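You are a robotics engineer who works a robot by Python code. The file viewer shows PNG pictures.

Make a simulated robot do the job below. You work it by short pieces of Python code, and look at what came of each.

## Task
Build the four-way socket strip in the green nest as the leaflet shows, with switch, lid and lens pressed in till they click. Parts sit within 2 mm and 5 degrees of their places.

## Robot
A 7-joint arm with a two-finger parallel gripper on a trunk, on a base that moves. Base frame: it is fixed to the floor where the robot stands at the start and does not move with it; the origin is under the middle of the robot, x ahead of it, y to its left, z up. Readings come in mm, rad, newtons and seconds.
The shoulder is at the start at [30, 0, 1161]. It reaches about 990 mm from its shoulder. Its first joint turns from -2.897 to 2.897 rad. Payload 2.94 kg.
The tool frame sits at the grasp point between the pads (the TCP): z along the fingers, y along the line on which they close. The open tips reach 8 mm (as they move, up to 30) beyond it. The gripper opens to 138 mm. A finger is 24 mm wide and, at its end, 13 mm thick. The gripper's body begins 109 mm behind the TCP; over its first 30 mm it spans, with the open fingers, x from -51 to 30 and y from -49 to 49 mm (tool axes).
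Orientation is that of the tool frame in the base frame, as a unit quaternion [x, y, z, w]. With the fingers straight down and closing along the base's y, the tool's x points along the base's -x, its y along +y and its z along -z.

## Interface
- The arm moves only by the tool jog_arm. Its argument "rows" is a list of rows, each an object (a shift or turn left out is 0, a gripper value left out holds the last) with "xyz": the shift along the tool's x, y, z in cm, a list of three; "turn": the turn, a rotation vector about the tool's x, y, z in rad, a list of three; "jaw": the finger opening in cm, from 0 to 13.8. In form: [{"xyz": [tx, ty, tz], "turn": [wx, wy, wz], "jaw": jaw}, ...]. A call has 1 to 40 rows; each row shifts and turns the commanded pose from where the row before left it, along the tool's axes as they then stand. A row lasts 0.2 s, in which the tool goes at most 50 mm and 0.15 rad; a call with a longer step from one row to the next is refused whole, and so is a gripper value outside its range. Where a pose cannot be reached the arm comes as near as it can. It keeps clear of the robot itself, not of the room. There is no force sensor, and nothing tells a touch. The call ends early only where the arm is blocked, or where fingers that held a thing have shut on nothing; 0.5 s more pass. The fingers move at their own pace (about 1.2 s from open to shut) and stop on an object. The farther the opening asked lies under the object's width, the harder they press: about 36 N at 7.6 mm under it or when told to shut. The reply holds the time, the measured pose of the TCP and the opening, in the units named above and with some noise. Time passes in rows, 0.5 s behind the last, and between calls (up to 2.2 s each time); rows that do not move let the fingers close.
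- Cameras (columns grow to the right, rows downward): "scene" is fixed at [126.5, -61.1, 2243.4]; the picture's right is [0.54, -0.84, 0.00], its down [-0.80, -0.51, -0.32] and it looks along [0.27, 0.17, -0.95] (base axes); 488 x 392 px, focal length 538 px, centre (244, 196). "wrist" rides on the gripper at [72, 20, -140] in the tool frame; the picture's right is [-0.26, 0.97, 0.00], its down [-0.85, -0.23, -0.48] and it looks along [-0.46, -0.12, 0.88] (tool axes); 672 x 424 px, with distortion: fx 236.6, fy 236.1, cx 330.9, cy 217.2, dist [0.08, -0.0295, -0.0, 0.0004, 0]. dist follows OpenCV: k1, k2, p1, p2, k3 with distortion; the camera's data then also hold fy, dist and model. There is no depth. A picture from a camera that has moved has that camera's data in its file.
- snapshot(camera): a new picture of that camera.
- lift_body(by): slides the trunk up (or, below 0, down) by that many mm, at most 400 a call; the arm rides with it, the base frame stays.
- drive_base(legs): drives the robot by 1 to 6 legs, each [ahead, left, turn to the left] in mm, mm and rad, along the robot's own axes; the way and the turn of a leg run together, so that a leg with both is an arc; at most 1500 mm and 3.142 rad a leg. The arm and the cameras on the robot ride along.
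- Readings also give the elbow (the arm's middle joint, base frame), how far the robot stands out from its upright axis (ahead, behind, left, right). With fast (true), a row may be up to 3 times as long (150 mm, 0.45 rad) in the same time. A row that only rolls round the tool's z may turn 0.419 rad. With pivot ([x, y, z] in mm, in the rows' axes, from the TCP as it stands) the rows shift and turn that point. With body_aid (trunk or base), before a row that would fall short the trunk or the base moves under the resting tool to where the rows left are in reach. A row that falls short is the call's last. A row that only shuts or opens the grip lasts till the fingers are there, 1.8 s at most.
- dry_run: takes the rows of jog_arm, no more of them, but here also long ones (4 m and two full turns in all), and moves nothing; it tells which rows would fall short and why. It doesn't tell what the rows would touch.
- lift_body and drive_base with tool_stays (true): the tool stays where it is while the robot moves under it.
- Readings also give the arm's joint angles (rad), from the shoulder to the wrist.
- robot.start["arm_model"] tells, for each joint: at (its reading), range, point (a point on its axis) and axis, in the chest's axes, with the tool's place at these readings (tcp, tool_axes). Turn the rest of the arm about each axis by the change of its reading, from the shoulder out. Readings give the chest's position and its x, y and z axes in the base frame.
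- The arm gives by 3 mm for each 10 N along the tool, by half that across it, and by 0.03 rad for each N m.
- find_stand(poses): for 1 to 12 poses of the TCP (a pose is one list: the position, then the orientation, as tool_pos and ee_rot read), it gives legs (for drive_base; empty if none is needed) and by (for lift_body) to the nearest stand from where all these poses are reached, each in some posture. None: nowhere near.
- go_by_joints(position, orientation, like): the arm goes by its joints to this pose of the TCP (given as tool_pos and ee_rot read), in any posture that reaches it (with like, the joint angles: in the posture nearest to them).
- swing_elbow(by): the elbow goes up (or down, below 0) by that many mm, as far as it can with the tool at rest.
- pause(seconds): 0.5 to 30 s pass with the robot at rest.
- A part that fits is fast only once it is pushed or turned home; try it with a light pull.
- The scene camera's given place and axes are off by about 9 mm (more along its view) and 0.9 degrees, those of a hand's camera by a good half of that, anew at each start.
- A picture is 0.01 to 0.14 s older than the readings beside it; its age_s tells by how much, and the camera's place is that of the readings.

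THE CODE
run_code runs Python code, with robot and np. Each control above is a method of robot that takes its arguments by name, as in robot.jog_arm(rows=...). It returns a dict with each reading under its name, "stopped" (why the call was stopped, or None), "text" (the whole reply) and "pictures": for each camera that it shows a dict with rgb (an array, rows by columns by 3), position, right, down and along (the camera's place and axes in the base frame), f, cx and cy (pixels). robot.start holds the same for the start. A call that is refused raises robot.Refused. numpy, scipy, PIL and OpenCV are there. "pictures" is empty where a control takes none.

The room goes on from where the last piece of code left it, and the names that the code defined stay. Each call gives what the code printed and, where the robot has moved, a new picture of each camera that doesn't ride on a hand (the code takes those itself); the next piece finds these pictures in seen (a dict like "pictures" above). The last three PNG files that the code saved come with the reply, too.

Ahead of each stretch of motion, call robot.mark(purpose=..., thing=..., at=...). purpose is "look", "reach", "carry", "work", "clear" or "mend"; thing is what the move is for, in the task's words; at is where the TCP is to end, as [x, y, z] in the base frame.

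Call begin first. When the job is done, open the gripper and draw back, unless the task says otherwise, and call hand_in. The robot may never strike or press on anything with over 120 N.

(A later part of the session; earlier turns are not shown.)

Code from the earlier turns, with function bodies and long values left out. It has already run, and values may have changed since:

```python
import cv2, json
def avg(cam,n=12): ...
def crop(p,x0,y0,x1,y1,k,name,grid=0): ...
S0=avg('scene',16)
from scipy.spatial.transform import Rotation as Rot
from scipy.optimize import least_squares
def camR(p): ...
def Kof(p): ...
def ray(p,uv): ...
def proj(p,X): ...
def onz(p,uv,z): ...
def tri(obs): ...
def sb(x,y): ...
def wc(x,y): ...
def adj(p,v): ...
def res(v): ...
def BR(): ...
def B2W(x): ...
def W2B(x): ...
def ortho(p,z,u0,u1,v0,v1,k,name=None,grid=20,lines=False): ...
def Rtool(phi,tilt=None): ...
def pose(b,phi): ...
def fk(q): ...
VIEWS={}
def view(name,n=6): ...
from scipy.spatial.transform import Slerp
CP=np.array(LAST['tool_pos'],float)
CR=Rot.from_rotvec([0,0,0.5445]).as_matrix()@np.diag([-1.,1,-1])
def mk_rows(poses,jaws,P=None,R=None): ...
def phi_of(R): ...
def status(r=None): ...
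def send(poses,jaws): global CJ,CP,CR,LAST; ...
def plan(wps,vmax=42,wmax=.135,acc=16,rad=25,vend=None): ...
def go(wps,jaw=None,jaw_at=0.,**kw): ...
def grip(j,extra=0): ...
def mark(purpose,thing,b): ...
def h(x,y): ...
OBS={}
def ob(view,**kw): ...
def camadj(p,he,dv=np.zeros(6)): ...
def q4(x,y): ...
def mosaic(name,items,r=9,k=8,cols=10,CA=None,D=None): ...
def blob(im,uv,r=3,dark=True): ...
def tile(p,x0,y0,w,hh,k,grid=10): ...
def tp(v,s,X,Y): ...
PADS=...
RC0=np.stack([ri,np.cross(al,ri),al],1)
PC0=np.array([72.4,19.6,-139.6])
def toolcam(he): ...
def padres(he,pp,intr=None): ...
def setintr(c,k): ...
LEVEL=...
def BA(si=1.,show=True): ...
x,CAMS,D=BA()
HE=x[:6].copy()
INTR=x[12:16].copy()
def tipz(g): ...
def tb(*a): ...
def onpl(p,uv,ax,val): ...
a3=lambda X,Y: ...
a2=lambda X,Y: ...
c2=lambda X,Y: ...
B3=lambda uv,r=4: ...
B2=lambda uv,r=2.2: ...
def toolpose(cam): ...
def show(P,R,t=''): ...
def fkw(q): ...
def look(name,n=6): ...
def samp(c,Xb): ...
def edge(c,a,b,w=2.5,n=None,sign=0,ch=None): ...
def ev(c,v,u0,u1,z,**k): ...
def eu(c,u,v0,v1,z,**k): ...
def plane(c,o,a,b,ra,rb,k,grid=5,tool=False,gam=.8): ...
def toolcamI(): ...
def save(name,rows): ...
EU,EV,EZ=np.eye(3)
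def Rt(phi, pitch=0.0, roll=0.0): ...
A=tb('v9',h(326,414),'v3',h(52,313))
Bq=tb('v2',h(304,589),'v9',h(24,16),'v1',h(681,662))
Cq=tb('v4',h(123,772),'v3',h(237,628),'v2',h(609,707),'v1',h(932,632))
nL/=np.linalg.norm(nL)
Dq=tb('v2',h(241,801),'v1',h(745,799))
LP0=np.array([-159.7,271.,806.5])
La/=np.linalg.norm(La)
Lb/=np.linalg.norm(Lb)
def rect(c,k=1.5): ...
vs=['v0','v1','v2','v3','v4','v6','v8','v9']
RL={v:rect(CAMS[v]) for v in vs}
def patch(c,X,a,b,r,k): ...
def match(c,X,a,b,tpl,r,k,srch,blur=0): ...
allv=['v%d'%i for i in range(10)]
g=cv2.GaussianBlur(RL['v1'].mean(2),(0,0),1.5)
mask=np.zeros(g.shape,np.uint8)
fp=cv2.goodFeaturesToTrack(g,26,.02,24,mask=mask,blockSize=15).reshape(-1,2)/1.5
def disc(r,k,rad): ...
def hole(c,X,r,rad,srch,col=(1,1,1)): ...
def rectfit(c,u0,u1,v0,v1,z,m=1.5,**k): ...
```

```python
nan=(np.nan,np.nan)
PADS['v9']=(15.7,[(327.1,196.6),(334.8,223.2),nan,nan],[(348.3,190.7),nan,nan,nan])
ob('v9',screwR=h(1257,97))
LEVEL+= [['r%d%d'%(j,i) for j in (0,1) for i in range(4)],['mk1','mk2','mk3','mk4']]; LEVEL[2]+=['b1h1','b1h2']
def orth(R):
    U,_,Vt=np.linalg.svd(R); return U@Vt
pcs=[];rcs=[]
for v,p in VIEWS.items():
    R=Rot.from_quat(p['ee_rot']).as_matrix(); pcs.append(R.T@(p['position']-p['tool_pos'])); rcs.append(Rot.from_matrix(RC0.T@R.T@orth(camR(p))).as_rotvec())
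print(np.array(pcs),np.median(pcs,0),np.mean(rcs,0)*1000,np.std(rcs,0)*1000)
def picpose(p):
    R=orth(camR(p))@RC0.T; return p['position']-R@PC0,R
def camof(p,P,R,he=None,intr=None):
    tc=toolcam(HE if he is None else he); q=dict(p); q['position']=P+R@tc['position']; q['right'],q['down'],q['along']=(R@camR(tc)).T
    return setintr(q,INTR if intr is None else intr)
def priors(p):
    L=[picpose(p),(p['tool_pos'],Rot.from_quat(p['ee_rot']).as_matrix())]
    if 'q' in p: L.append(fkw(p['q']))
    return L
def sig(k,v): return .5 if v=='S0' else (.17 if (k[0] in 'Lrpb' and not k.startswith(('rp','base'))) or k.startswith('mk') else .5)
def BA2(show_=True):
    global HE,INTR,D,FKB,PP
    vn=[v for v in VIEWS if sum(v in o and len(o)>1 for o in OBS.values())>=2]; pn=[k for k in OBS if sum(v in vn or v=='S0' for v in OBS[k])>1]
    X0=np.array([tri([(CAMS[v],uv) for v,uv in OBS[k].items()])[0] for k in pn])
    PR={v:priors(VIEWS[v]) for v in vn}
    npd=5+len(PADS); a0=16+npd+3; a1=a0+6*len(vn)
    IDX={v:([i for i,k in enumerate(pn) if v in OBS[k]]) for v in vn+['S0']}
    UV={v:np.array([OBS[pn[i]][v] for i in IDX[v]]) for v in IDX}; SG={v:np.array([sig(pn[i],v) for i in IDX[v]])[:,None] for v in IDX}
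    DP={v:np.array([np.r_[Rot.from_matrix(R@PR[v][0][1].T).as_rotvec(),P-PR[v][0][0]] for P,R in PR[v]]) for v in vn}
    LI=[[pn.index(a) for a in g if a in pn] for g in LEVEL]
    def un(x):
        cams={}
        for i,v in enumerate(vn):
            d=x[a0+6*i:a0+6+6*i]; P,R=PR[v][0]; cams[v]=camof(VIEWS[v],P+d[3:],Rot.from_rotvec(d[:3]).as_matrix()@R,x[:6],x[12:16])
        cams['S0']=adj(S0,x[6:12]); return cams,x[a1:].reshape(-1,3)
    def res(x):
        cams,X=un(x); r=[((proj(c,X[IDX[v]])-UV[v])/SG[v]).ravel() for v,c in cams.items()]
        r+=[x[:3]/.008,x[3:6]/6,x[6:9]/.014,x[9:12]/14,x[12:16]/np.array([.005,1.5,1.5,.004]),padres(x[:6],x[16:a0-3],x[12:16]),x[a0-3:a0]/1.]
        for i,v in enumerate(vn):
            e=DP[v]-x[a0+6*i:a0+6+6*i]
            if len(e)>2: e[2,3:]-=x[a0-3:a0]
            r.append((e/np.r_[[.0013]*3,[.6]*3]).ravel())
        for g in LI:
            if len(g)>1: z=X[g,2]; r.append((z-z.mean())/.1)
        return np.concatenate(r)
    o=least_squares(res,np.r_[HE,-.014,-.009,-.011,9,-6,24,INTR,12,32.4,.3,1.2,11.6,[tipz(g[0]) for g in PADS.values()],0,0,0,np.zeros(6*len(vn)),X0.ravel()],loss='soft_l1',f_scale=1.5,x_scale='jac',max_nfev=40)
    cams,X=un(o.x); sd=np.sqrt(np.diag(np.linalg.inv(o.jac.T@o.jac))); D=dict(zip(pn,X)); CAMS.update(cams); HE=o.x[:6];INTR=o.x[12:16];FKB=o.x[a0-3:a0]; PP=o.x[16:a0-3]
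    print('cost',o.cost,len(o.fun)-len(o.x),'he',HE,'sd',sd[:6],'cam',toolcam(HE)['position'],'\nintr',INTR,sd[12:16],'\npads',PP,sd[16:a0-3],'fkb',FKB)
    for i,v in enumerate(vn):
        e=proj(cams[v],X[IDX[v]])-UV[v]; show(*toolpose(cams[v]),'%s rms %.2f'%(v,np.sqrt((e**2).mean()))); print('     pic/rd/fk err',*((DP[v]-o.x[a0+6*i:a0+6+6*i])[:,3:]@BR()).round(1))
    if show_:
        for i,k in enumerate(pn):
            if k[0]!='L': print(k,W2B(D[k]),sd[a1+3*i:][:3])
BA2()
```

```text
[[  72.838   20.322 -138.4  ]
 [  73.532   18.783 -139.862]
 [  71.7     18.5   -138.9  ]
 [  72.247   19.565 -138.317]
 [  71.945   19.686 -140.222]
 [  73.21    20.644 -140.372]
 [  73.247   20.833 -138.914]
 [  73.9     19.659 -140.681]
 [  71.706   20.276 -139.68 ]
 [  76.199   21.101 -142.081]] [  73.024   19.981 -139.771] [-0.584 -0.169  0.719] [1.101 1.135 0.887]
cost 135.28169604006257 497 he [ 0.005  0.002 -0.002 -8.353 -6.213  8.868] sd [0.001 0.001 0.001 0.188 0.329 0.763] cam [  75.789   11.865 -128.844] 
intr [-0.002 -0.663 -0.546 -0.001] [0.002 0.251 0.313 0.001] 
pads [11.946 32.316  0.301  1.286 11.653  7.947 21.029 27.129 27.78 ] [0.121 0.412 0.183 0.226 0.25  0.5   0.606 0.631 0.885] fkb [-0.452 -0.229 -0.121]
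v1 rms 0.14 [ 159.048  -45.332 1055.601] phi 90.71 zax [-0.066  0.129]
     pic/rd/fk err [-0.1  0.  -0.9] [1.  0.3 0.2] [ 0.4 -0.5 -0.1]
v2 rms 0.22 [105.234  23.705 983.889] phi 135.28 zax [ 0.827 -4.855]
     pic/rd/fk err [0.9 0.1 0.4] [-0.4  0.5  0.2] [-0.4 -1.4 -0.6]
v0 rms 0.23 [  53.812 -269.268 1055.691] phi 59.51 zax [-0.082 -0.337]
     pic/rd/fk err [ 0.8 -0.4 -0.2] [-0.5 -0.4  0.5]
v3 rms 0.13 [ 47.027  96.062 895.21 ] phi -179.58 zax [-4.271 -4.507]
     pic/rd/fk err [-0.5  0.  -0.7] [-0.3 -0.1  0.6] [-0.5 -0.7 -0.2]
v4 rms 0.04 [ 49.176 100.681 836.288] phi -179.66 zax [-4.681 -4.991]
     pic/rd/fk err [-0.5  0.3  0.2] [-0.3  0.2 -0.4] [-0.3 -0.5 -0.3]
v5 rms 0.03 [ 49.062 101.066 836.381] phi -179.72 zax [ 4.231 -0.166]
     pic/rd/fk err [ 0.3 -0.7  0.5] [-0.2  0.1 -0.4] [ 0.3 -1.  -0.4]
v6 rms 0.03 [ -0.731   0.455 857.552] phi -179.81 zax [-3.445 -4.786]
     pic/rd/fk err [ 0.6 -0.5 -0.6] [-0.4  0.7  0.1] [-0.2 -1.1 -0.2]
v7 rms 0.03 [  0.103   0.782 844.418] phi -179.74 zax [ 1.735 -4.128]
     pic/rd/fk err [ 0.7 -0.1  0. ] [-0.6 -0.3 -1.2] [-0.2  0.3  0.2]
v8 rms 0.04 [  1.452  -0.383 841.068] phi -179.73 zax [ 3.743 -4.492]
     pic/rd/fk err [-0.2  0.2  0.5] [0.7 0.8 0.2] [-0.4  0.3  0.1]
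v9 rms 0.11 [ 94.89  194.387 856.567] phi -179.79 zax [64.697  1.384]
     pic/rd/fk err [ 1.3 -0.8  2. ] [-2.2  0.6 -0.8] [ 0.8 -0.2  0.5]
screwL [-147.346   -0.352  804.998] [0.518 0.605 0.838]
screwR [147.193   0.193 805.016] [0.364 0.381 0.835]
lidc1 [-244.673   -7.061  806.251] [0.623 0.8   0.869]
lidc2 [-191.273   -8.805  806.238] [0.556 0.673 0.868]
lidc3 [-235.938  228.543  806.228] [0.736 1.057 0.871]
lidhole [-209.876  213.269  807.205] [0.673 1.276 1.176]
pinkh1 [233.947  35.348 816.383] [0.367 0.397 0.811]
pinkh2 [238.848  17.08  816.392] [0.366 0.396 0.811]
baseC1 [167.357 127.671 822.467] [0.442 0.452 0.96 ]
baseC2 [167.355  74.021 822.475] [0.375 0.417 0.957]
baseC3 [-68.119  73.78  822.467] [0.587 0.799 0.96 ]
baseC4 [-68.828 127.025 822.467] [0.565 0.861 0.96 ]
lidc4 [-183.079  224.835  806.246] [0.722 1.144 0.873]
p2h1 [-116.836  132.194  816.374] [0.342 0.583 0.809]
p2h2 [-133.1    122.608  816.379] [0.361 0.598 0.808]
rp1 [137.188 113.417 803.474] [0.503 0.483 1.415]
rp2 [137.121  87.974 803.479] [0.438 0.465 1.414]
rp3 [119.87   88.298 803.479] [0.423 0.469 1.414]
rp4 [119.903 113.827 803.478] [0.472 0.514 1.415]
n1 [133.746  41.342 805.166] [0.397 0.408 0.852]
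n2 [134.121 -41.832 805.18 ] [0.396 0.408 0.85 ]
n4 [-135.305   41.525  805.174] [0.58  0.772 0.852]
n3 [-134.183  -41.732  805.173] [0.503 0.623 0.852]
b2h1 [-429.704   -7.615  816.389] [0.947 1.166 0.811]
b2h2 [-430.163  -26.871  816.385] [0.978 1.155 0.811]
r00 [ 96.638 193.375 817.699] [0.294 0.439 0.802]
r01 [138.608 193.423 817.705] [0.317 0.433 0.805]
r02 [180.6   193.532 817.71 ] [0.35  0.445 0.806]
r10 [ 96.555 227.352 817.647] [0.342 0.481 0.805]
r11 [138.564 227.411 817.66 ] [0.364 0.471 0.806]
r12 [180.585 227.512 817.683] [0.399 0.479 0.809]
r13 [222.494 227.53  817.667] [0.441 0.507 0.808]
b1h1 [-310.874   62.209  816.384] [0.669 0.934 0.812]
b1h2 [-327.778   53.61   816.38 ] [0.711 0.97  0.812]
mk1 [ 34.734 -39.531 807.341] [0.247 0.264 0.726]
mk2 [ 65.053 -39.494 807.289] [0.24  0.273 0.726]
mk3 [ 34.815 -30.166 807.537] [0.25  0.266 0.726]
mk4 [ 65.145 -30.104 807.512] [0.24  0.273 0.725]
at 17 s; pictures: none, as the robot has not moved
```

```python
HOLES={k:(2.8,1.9,(1,.8,.2)) for k in D if k[0]=='r' and k[1] in '01'}
def findpts(c,names,srch=3):
    out={}
    for k in names:
        X=W2B(D[k])
        if k[0]=='L':
            uv,sc=match(c,X,La,Lb,patch(CAMS['v1'],X,La,Lb,11,2),11,2,6,blur=.9); ok=sc>.94
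        elif k[0]=='r': uv,sc=hole(c,X,2.8,1.9,srch,(1,.8,.2)); ok=sc>.7
        else: uv,sc=hole(c,X,5,2.4,srch+1,(1,.8,.7) if k[0]=='p' else (.7,.9,1)); ok=sc>.75
        if ok: out[k]=uv
    return out
def locate(name,pts={},edges=[],verbose=True):
    """hand pose from readings + seen landmarks. edges: (axis, value, z, pixel)"""
    p=VIEWS[name]; PR=priors(p); PR[2]=(PR[2][0]-FKB,PR[2][1]); P0,R0=PR[2]
    DP=np.array([np.r_[Rot.from_matrix(R@R0.T).as_rotvec(),P-P0] for P,R in PR])
    def cam(d): return camof(p,P0+d[3:],Rot.from_rotvec(d[:3]).as_matrix()@R0)
    def res(d):
        c=cam(d); r=[((DP-d)/np.r_[[.0013]*3,[.55]*3]).ravel()]
        if pts: r.append((proj(c,[D[k] for k in pts])-np.array(list(pts.values()))).ravel()/.2)
        for ax,val,z,uv in edges: r.append([(onpl(c,uv,2,z)[0][ax]-val)/.15])
        return np.concatenate(r)
    o=least_squares(res,np.zeros(6),loss='soft_l1',f_scale=1.5,x_scale=np.r_[[.001]*3,[.5]*3]); CAMS[name]=cam(o.x)
    if verbose: show(*toolpose(CAMS[name]),name+' true'); print('   n',len(pts),len(edges),'res',o.fun[18:].round(1))
    return CAMS[name]
LEAF=[k for k in D if k[0]=='L']
def look(name,n=6):
    p=view(name,n); p['cmd']=(CP.copy(),CR.copy()); return locate(name)
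def intool(c,Xw):
    P,R=toolpose(c); return (np.array(Xw)-P)@R
r=go([([95.05,193.3,840.3],Rt(180.0,3.7))],vmax=8,acc=5)
c=look('v10'); c=locate('v10',findpts(c,LEAF+list(HOLES)))
print(intool(c,[D['r00'],D['r01'],D['r02']]))
save('a.png',[[tile(c,220,0,200,300,3,20),tile(c,300,180,90,70,10)]])
```

```text
t 17.8 stopped None | meas [ 95.256 193.452 839.1  ] phi -179.87 zax [ 0.064  0.    -0.998] gw 16.2 | cmd [ 95.05 193.3  840.3 ] phi 180.00 | q [0.278, 1.023, 0.14, 1.292, -0.248, 0.833, -1.599] chest z 1161.4
v10 true [ 95.459 193.176 839.463] phi -179.82 zax [64.96   0.835]
   n 0 0 res []
v10 true [ 95.176 193.589 839.667] phi -179.77 zax [64.532  0.819]
   n 12 0 res [-1.6 -0.7  1.2 -0.1 -1.   1.5 -1.1  0.9  1.6 -0.1  1.5  1.3 -0.1  0.9 -0.7  0.4 -0.1 -0.5 -0.4 -0.8 -0.  -0.4 -0.1 -1.7]
[[ 0.04   0.233 22.016]
 [41.923  0.355 24.719]
 [83.828  0.415 27.423]]
at 18 s; pictures: scene, a.png
```

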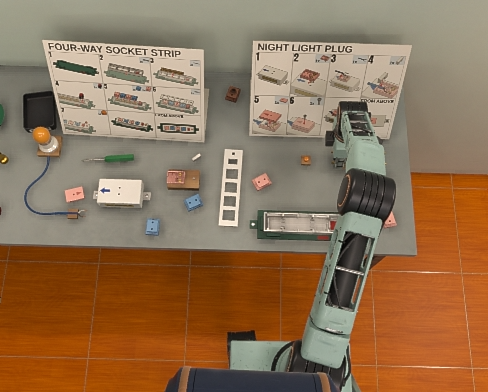

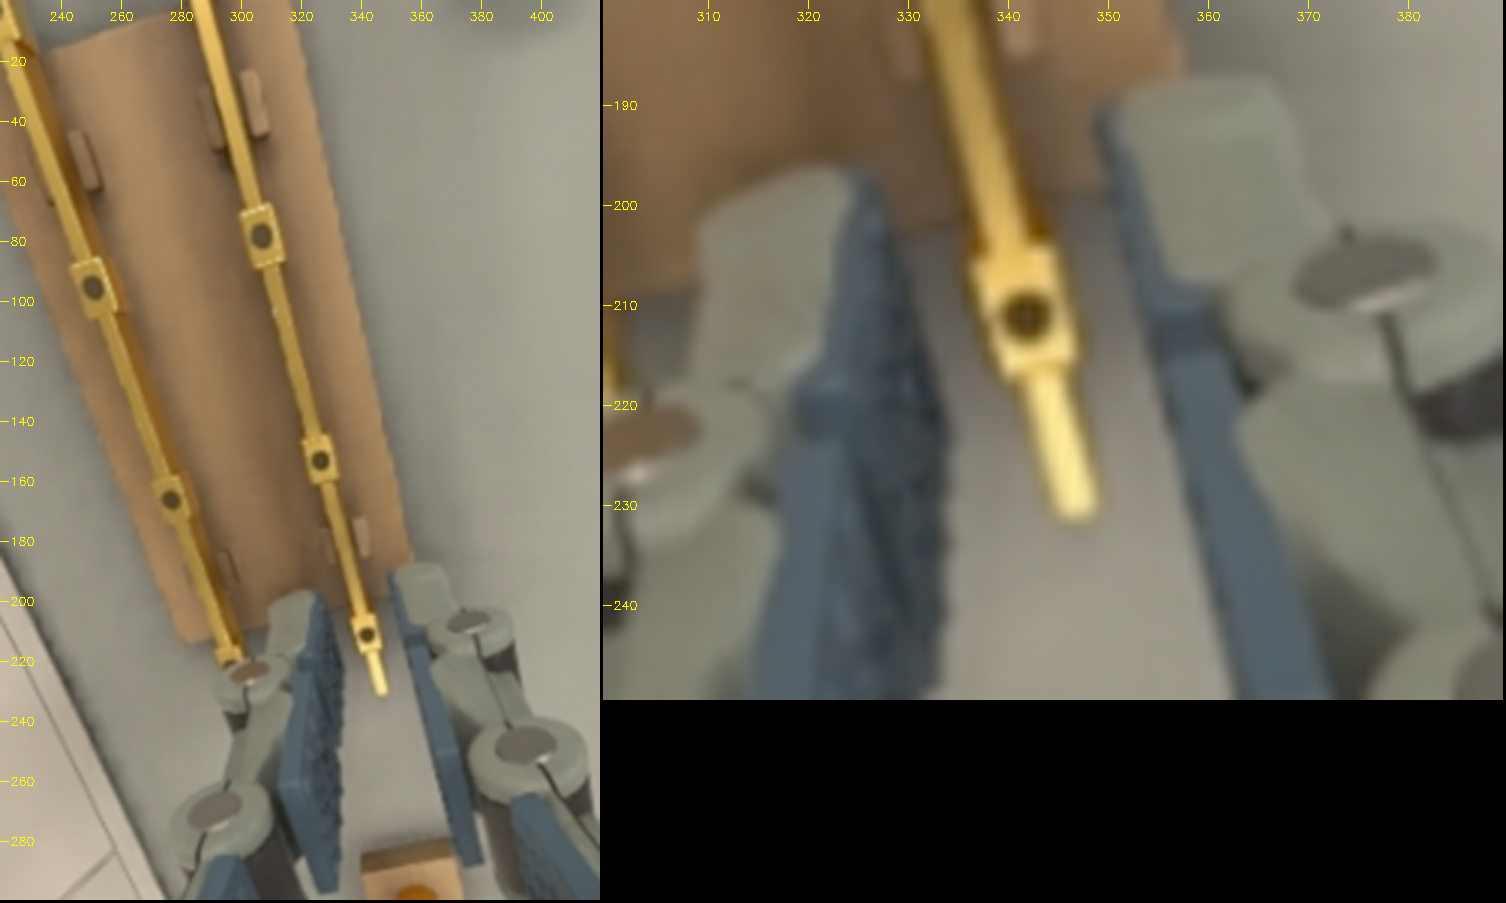

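```python
grip(0)
c=look('v11'); c=locate('v11',findpts(c,LEAF+['r11','r12','r13']))
print(findpts(CAMS['v10'],['r00','r01','r02']),findpts(c,['r00','r01','r02']))
v8,v9=CAMS['v8'],CAMS['v9']
for k in (v8,v9):
  for z in (830,831,832):
    print(z,[ev(k,27,a,b,z,sign=-1) for a,b in((-115,-92),(70,100))],[ev(k,-26.5,a,b,z,sign=1) for a,b in((-115,-92),(0,20),(70,100))],eu(k,-117.5,-20,20,z,sign=1,w=4),eu(k,117.5,15,25,z,sign=-1))
save('a.png',[[tile(c,220,0,200,300,3,20),tile(c,300,180,90,70,10)]])
save('b.png',[plane(v8,[0,0,818],EU,EV,(-120,120),(-30,30),6),plane(v9,[0,0,818],EU,EV,(-120,120),(-40,30),6),plane(v9,[0,-5,0],EU,EZ,(-120,120),(800,840),6),plane(v9,[0,27.2,0],EU,EZ,(-120,120),(795,840),6)])
```

```text
t 18.6 stopped None | meas [ 95.291 193.315 839.1  ] phi -179.87 zax [ 0.064  0.    -0.998] gw 6.9 | cmd [ 95.05 193.3  840.3 ] phi 180.00 | q [0.278, 1.023, 0.14, 1.293, -0.248, 0.833, -1.599] chest z 1161.4
v11 true [ 95.415 192.906 839.345] phi -179.81 zax [64.897  0.448]
   n 0 0 res []
v11 true [ 95.216 193.323 839.709] phi -179.78 zax [64.605  0.402]
   n 10 0 res [-1.9 -1.   0.8 -0.2 -1.3  1.2 -1.5  0.8  1.3 -0.4  1.7 -0.2  1.1  1.4 -0.5  0.8  0.1 -0.5 -0.7 -1.4]
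{'r00': array([341.925, 211.141]), 'r01': array([326.446, 153.153]), 'r02': array([306.755,  78.286])} {'r00': array([341.768, 211.344]), 'r01': array([326.201, 153.355]), 'r02': array([306.361,  78.552])}
830 [27.45, 28.01] [-26.8, -26.41, -26.3] -118.87 118.68
831 [27.16, 27.73] [-26.7, -26.3, -26.19] -117.48 118.38
832 [26.86, 27.45] [-26.59, -26.2, -26.08] -116.08 118.08
830 [26.63, 27.04] [-27.88, -27.55, -29.24] -119.36 118.15
831 [27.58, 28.01] [-26.57, -26.24, -28.85] -117.61 118.42
832 [28.53, 28.98] [-25.27, -24.92, -28.75] -115.85 118.69
at 19 s; pictures: scene, a.png, b.png
```

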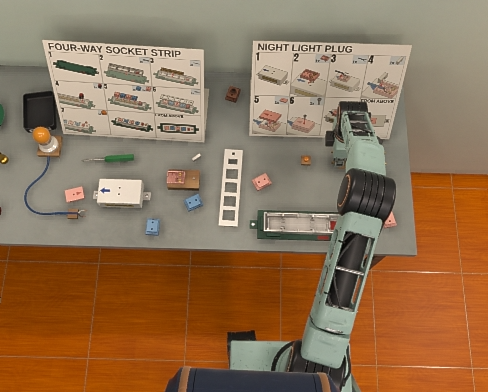

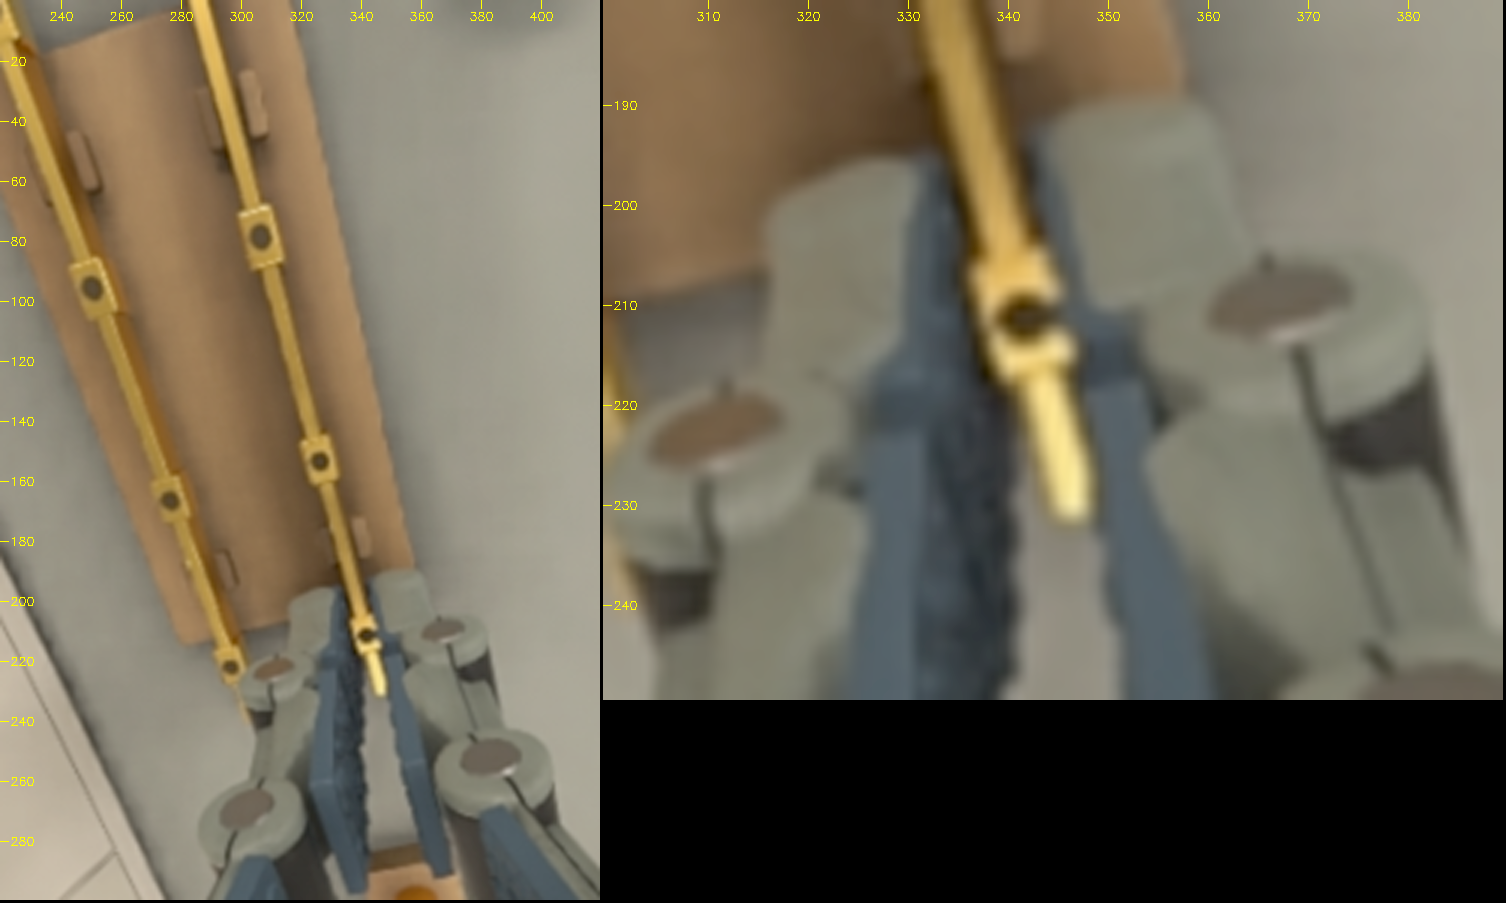

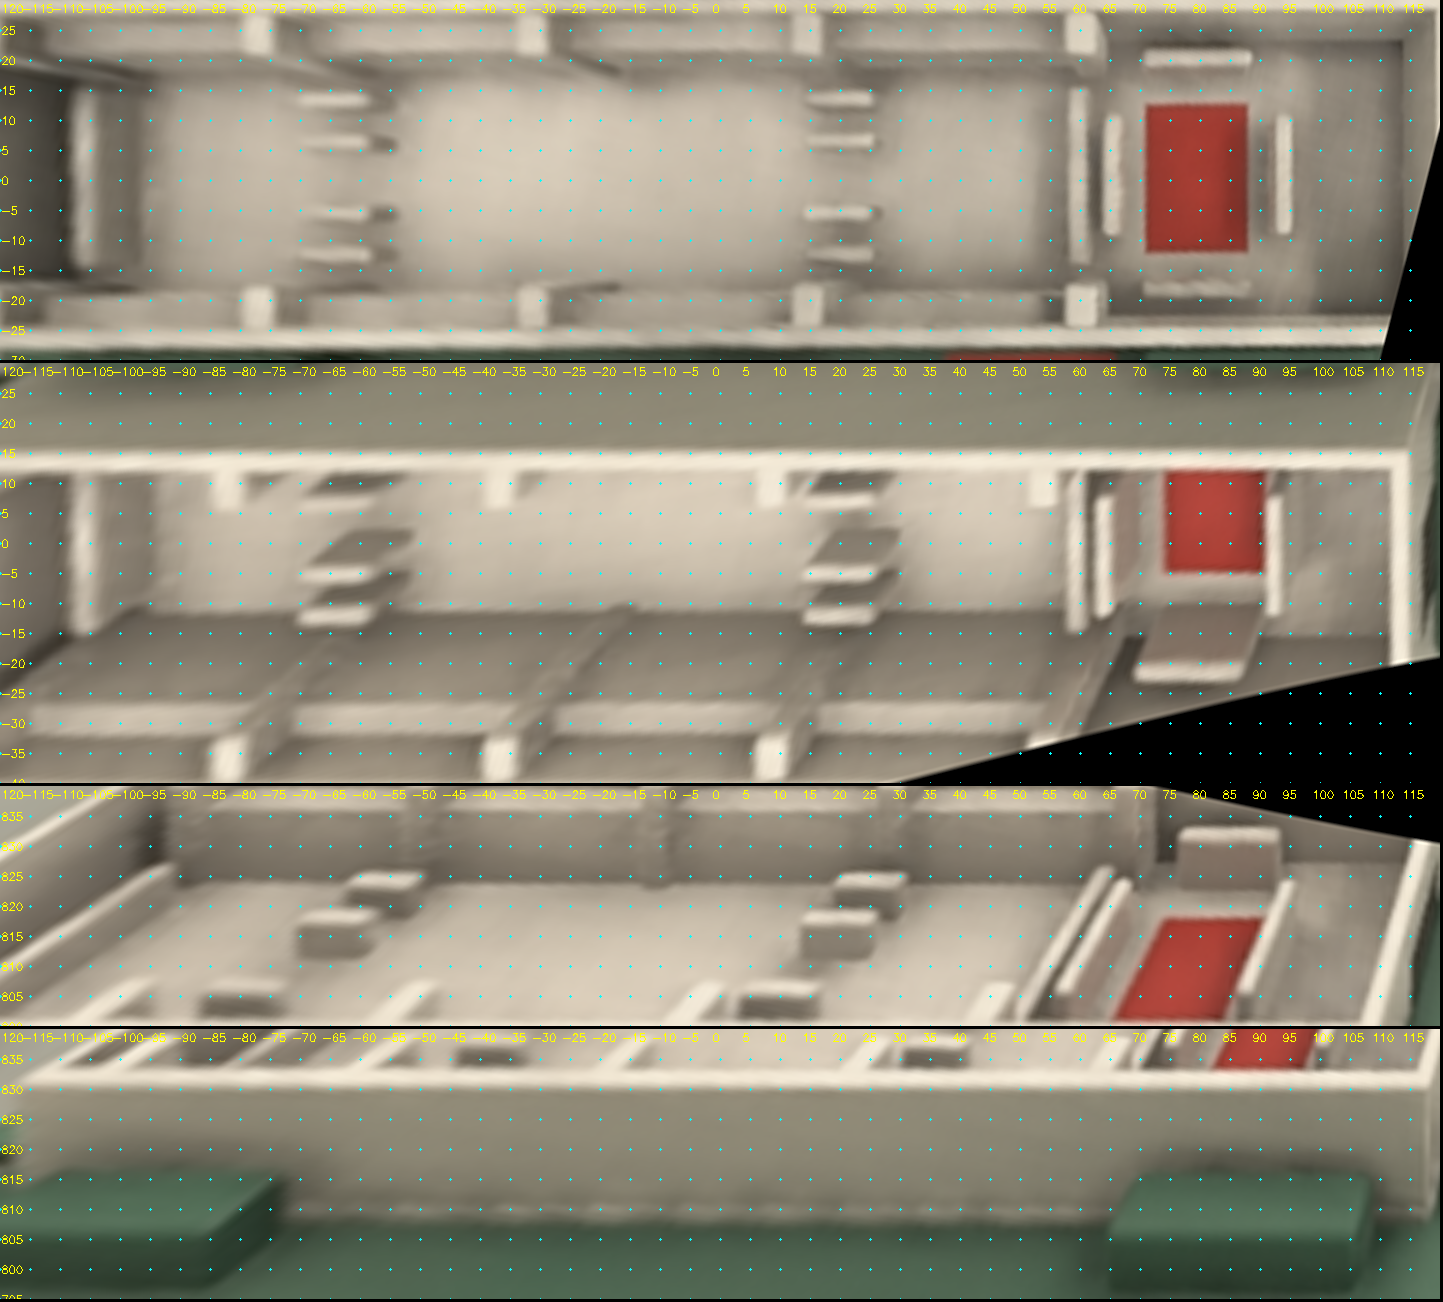

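```python
def railtool(c,guess):
    """holes of the held rail in tool axes"""
    P,R=toolpose(c); uv=[]
    for g in guess:
        u,sc=hole(c,W2B(P+R@g),2.8,1.9,3,(1,.8,.2)); uv.append(u)
    print('holes px',uv); tc=toolcamI()
    def pts(x): d=np.array([1,x[3],x[4]]); d/=np.linalg.norm(d); return x[:3]+np.outer([0,42,84],d)
    ok=[i for i in range(3) if uv[i] is not None]
    o=least_squares(lambda x:np.r_[(proj(tc,pts(x))[ok]-np.array([uv[i] for i in ok])).ravel()/.12,(x[2]-guess[0][2])/.5,(x[0]-guess[0][0])/.3],np.r_[guess[0],0,.06])
    return pts(o.x)
G1=intool(CAMS['v10'],[D['r00'],D['r01'],D['r02']]); print(railtool(CAMS['v11'],G1))
mark('carry','brass rail',[-85.7,9.8,859])
r=go([([95.05,193.3,872],Rt(180.0,3.7))],vmax=14,acc=6)
c=look('v12'); print(railtool(c,G1))
save('a.png',[[tile(c,220,0,200,300,3,20),tile(c,300,180,90,70,10)]])
```

```text
holes px [array([341.762, 211.343]), array([326.2  , 153.354]), array([306.36 ,  78.553])]
[[-0.149  0.169 22.182]
 [41.77   0.172 24.793]
 [83.689  0.174 27.403]]
t 19.9 stopped None | meas [ 93.4   193.848 871.2  ] phi -179.87 zax [ 0.064  0.    -0.998] gw 6.9 | cmd [ 95.05 193.3  872.  ] phi 180.00 | q [0.283, 0.965, 0.15, 1.302, -0.243, 0.88, -1.604] chest z 1161.4
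v12 true [ 94.028 193.709 871.377] phi -179.85 zax [64.512  1.963]
   n 0 0 res []
holes px [array([341.768, 211.348]), array([326.15 , 153.322]), array([306.296,  78.591])]
[[-0.133  0.172 22.148]
 [41.779  0.144 24.873]
 [83.69   0.117 27.599]]
at 20 s; pictures: scene, a.png
```

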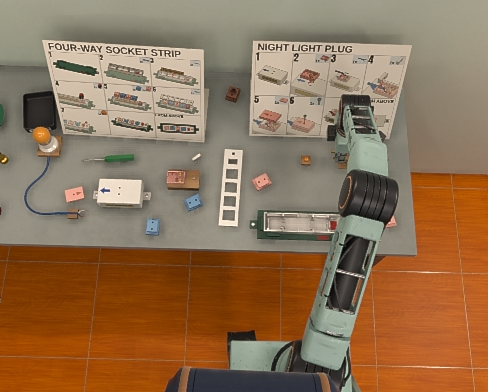

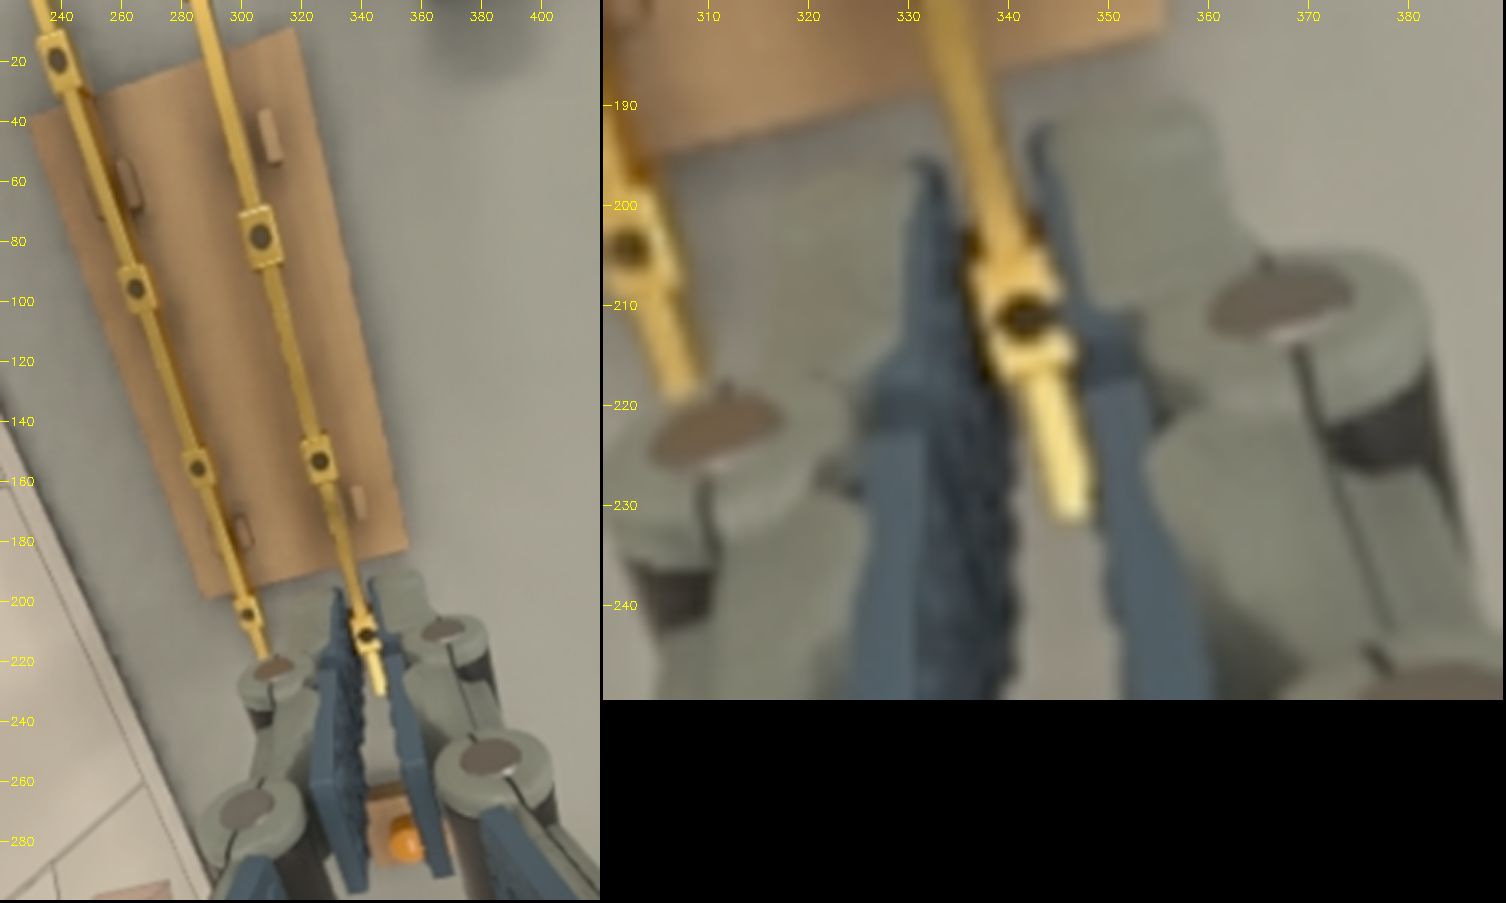

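```python
r=go([([60,160,890],Rt(180.0,2.8)),([-83.6,10.0,890],Rt(179.97,-1)),([-83.6,10.0,868.5],Rt(179.97,-1))],vmax=34,acc=10)
c=look('v13'); c=locate('v13',findpts(c,LEAF+['p2h1','p2h2','b1h1','b1h2','b2h1','b2h2']))
RT=railtool(c,G1); print(RT); P,R=toolpose(c); print(W2B(P+RT@R.T))
crop(c,0,0,672,424,2,'a.png',40)
save('b.png',[plane(c,[0,0,818],EU,EV,(-110,50),(-30,32),9),plane(c,[0,0,830.8],EU,EV,(-110,50),(-30,32),9)])
```

```text
t 22.7 stopped None | meas [-85.574   8.055 866.1  ] phi -179.97 zax [-0.017  0.002 -1.   ] gw 6.9 | cmd [-83.6  10.  868.5] phi 179.97 | q [0.063, 0.606, 0.194, 2.094, -0.211, 0.456, -1.272] chest z 1161.4
v13 true [-84.708   7.793 867.736] phi -179.97 zax [-17.975   1.26 ]
   n 0 0 res []
v13 true [-84.385   7.925 867.798] phi -179.99 zax [-18.875   0.531]
   n 7 0 res [ 0.4 -0.  -0.1 -0.1 -0.6 -1.  -0.3 -0.4  0.2  0.1 -0.6  0.4  0.6  1. ]
holes px [array([341.677, 211.222]), array([326.218, 153.488]), array([306.434,  78.598])]
[[-0.234  0.103 22.509]
 [41.706  0.169 24.759]
 [83.645  0.234 27.009]]
[[-85.043   7.834 845.297]
 [-43.154   7.779 842.256]
 [ -1.264   7.725 839.215]]
at 23 s; pictures: scene, a.png, b.png
```

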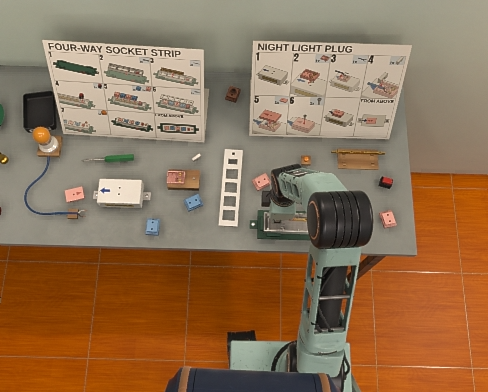

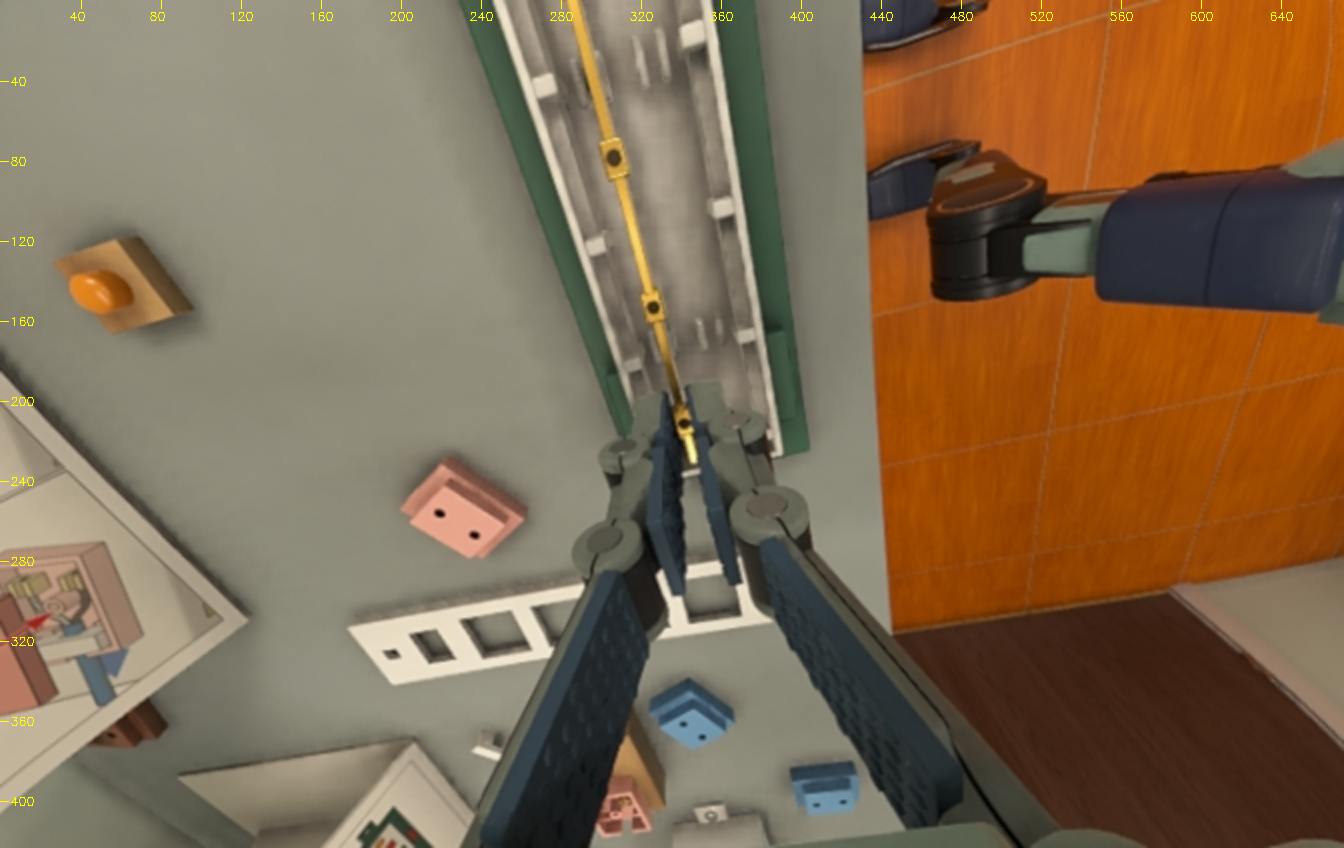

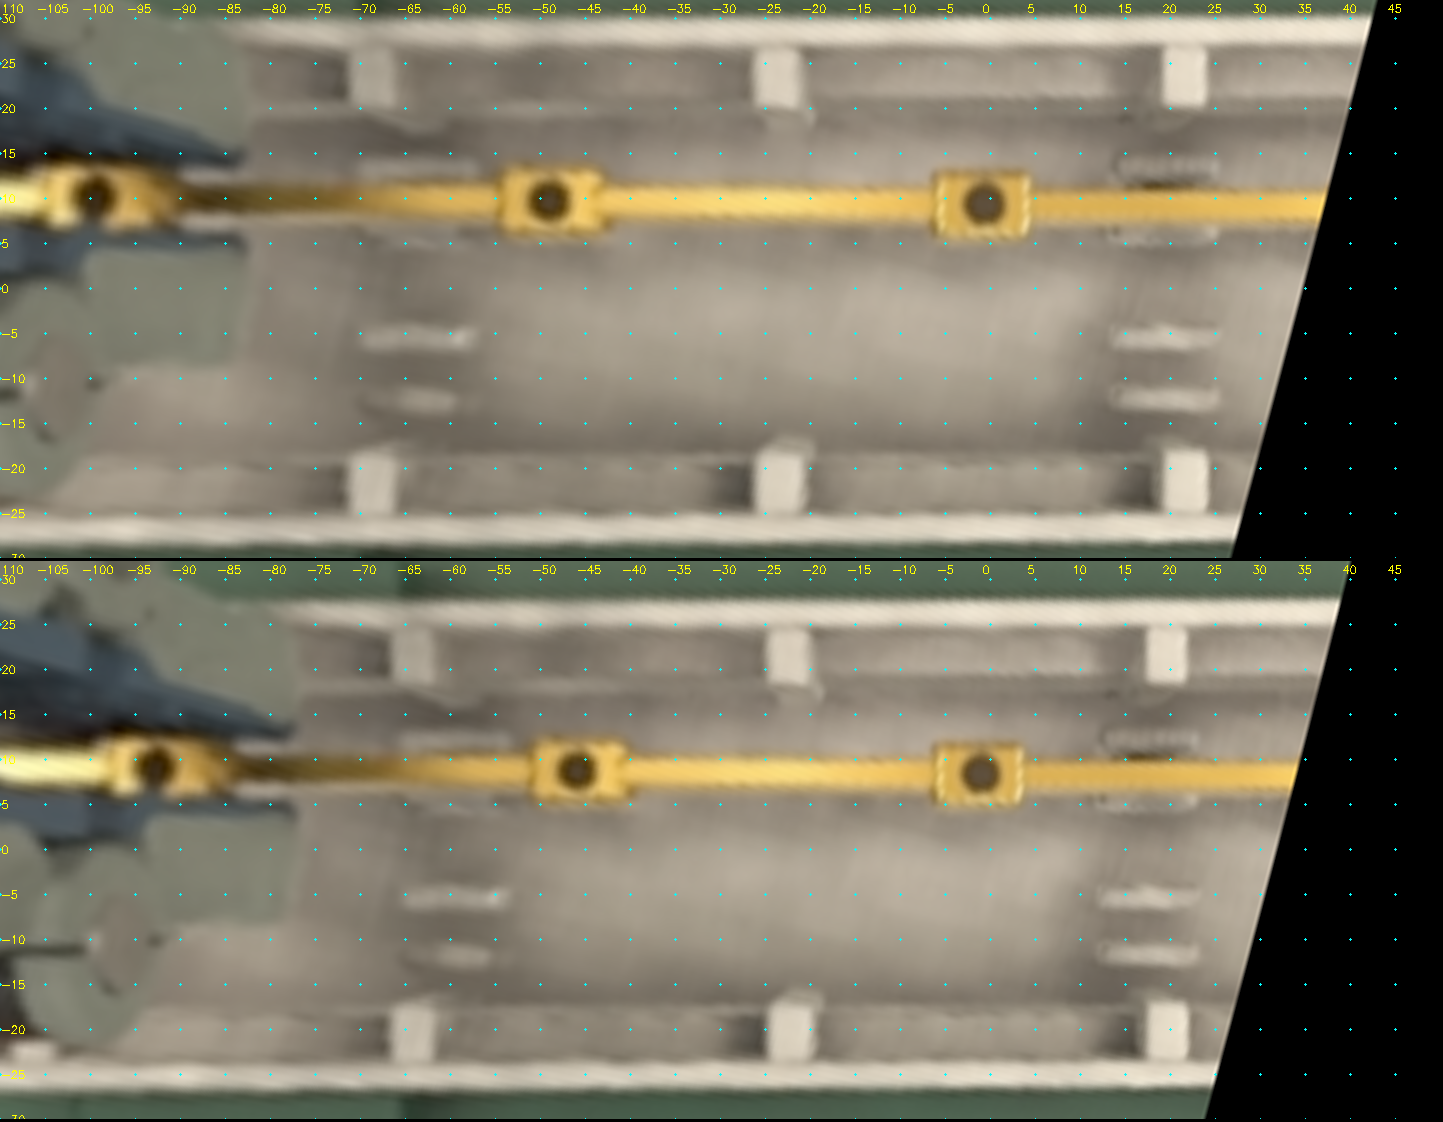

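```python
ZR=830.8; RIBS=np.array([-107,-65,-23,19,61.]); HS=np.array([.3,.55,np.radians(.16)])
def hframe(c,top=(),bot=(),ribt=(),ribb=(),z=ZR,quiet=False):
    """base's centre u, v and yaw as seen in this picture"""
    A=[];b=[]
    for s,L in ((1,top),(-1,bot)):
        for a0,a1 in L:
            v=ev(c,s*27+HS[1],a0,a1,z,sign=-s,w=2); A.append([1,(a0+a1)/2,s]); b.append(v)
    sol=np.linalg.lstsq(np.array(A,float),np.array(b),rcond=None)[0]; du=[]
    for s,L in ((1,ribt),(-1,ribb)):
        for i in L:
            v0,v1=sorted((s*19.3+sol[0],s*22.8+sol[0])); u=RIBS[i]+HS[0]
            du.append((eu(c,u-2.4,v0,v1,z,sign=1,w=1.8)+eu(c,u+2.4,v0,v1,z,sign=-1,w=1.8))/2-RIBS[i])
    if not quiet: print('base v %.2f yaw %.2f halfw %.2f'%(sol[0],np.degrees(sol[1]),sol[2]),'res',(np.array(A)@sol-b).round(2),'du',np.round(du,2))
    return np.array([np.median(du) if du else HS[0],sol[0],sol[1]])
def inH(Xb,H):
    X=np.array(Xb,float)-[H[0],H[1],0]; return X@Rot.from_rotvec([0,0,H[2]]).as_matrix()
RT=railtool(CAMS['v12'],G1)
def railstate(c,RT):
    H=hframe(c,[(-70,-50),(-40,-10),(0,30)],[(-75,-50),(-40,-10),(0,20)],(1,2,3),(1,2,3)); P,R=toolpose(c)
    d=(RT[2]-RT[0])/84; n=np.array([-d[2],0,d[0]])
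    for t,x in (('near end',-17),('slot1',21),('slot2',105),('far end',143)): print('  ',t,'bottom',inH(W2B(P+R@(RT[0]+d*x+n*13)),H))
    print('   tip',inH(W2B(P+R@[0,0,27.5]),H))
railstate(c,RT)
r=go([([-83.2,12.0,864.5],Rt(180.18,-1))],vmax=4,acc=4)
c=look('v14'); c=locate('v14',findpts(c,LEAF+['p2h1','p2h2','b1h1','b1h2','b2h1','b2h2'])); railtool(c,G1); railstate(c,RT)
```

```text
holes px [array([341.768, 211.348]), array([326.15 , 153.322]), array([306.296,  78.591])]
base v 0.55 yaw 0.14 halfw 27.01 res [-0.02  0.01  0.01  0.02 -0.01 -0.01] du [0.89 0.62 0.65 0.86 0.87 0.74]
   near end bottom [-103.749    7.453  834.125]
   slot1 bottom [-65.882   7.396 830.944]
   slot2 bottom [ 17.823   7.27  823.912]
   far end bottom [ 55.689   7.213 820.731]
   tip [-85.688   7.593 840.303]
t 23.6 stopped None | meas [-83.622  10.387 863.5  ] phi -179.97 zax [-0.019  0.001 -1.   ] gw 6.9 | cmd [-83.2  12.  864.5] phi -179.82 | q [0.063, 0.621, 0.19, 2.086, -0.215, 0.45, -1.272] chest z 1161.4
v14 true [-83.502  10.365 863.295] phi 180.00 zax [-18.076   0.786]
   n 0 0 res []
v14 true [-83.477  10.583 863.24 ] phi 179.99 zax [-18.663   0.407]
   n 7 0 res [ 0.6  0.4 -0.1 -0.2 -0.4 -0.7  0.1 -0.3 -0.6 -0.2 -0.4  0.7  0.2  0.7]
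holes px [array([341.68 , 211.213]), array([326.256, 153.46 ]), array([306.469,  78.595])]
base v 0.40 yaw 0.13 halfw 27.04 res [-0.03  0.01  0.01  0.02  0.01 -0.02] du [0.72 0.8  0.68 0.8  0.83 0.71]
   near end bottom [-102.786   10.253  829.563]
   slot1 bottom [-64.919  10.184 826.39 ]
   slot2 bottom [ 18.787  10.032 819.376]
   far end bottom [ 56.655   9.963 816.203]
   tip [-84.727  10.388 835.745]
at 24 s; pictures: scene
```

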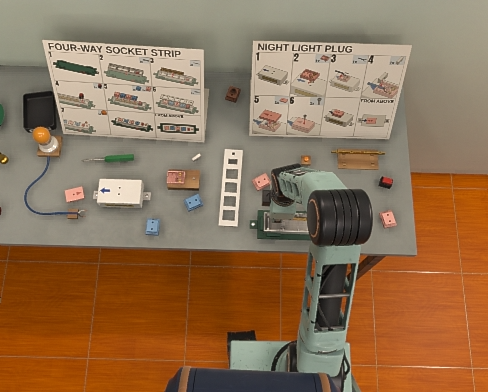

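```python
LM=LEAF+['p2h1','p2h2','b1h1','b1h2','b2h1','b2h2']
r=go([([-83.2,11.3,860.3],Rt(180.18,-1))],vmax=2,acc=2)
c=look('v15'); c=locate('v15',findpts(c,LM)); railtool(c,G1); railstate(c,RT)
save('b.png',[plane(c,[0,0,818],EU,EV,(-110,50),(-30,32),9)])
```

```text
t 24.8 stopped None | meas [-86.39   11.204 859.5  ] phi -179.71 zax [-0.018 -0.001 -1.   ] gw 6.9 | cmd [-83.2  11.3 860.3] phi -179.82 | q [0.058, 0.632, 0.188, 2.08, -0.218, 0.447, -1.271] chest z 1161.4
v15 true [-84.839  10.793 859.233] phi -179.77 zax [-16.954  -1.329]
   n 0 0 res []
v15 true [-84.623  10.816 859.355] phi -179.76 zax [-17.52   -1.415]
   n 7 0 res [ 0.2  0.5  0.  -0.5 -0.6 -0.4  0.1 -0.2 -0.  -0.4 -0.4  0.6  0.4  0.6]
holes px [array([341.697, 211.249]), array([326.419, 153.423]), array([306.843,  78.437])]
base v 0.71 yaw 0.12 halfw 27.01 res [-0.02  0.01  0.01  0.01  0.01 -0.02] du [0.81 0.64 0.62 0.9  0.82 0.71]
   near end bottom [-103.894   10.024  825.658]
   slot1 bottom [-66.024  10.123 822.528]
   slot2 bottom [ 17.691  10.341 815.609]
   far end bottom [ 55.561  10.439 812.478]
   tip [-85.843  10.253 831.859]
at 25 s; pictures: scene, b.png
```

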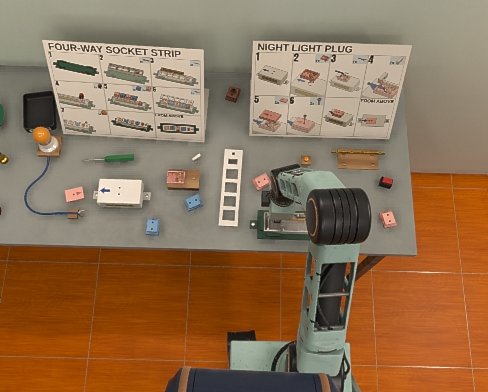

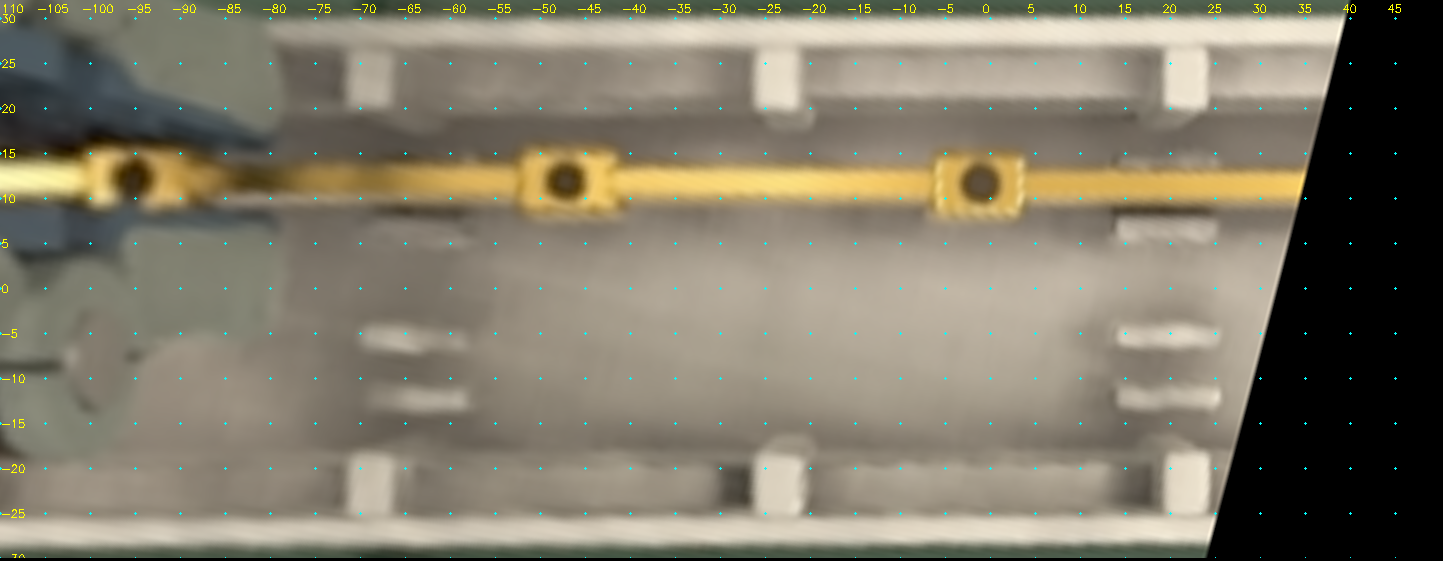

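```python
def nudge(d,dphi=0,n=1):
    R=Rot.from_rotvec([0,0,np.radians(dphi)]).as_matrix()@CR; P=CP+BR()@np.array(d,float)
    sl=Slerp([0,1],Rot.from_matrix([CR,R]))
    return send([(CP+(P-CP)*(i+1)/n,sl((i+1)/n).as_matrix()) for i in range(n)],[None]*n)
print('slot edges',[ev(c,v,15,24,817.8,w=1,sign=s) for v,s in((-13,1),(-11.2,-1),(-6.2,1),(-4.2,-1),(5.6,1),(7.6,-1))],'rail',ev(c,9.3,-35,-10,832,w=1,sign=1,ch=[1,0,-1]),ev(c,12.3,-35,-10,832,w=1,sign=-1,ch=[1,0,-1]))
nudge([.9,-.8,-.6],-.08)
c=look('v16'); c=locate('v16',findpts(c,LM)); railtool(c,G1); railstate(c,RT)
```

```text
slot edges [-13.32, -11.12, -6.53, -4.29, 5.31, 7.77] rail 9.11 12.17
t 25.2 stopped None | meas [-83.216  11.076 858.5  ] phi -179.71 zax [-0.022  0.001 -1.   ] gw 6.9 | cmd [-82.3  10.5 859.7] phi -179.90 | q [0.061, 0.632, 0.19, 2.082, -0.218, 0.443, -1.274] chest z 1161.4
v16 true [-83.527  10.96  859.202] phi -179.72 zax [-19.182   0.53 ]
   n 0 0 res []
v16 true [-83.515  10.832 858.982] phi -179.71 zax [-19.794  -0.107]
   n 7 0 res [ 0.5 -0.  -0.1 -0.4 -0.2 -0.2 -0.1  0.2 -0.  -0.2 -0.4  0.5  0.6  0.2]
holes px [array([341.7  , 211.248]), array([326.469, 153.396]), array([306.954,  78.422])]
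base v 0.76 yaw 0.14 halfw 26.97 res [-0.04  0.01  0.02  0.03 -0.   -0.03] du [0.95 0.77 0.57 0.94 0.84 0.69]
   near end bottom [-102.91    10.056  825.326]
   slot1 bottom [-65.046  10.177 822.11 ]
   slot2 bottom [ 18.652  10.446 815.001]
   far end bottom [ 56.516  10.567 811.785]
   tip [-84.844  10.285 831.487]
at 25 s; pictures: scene
```

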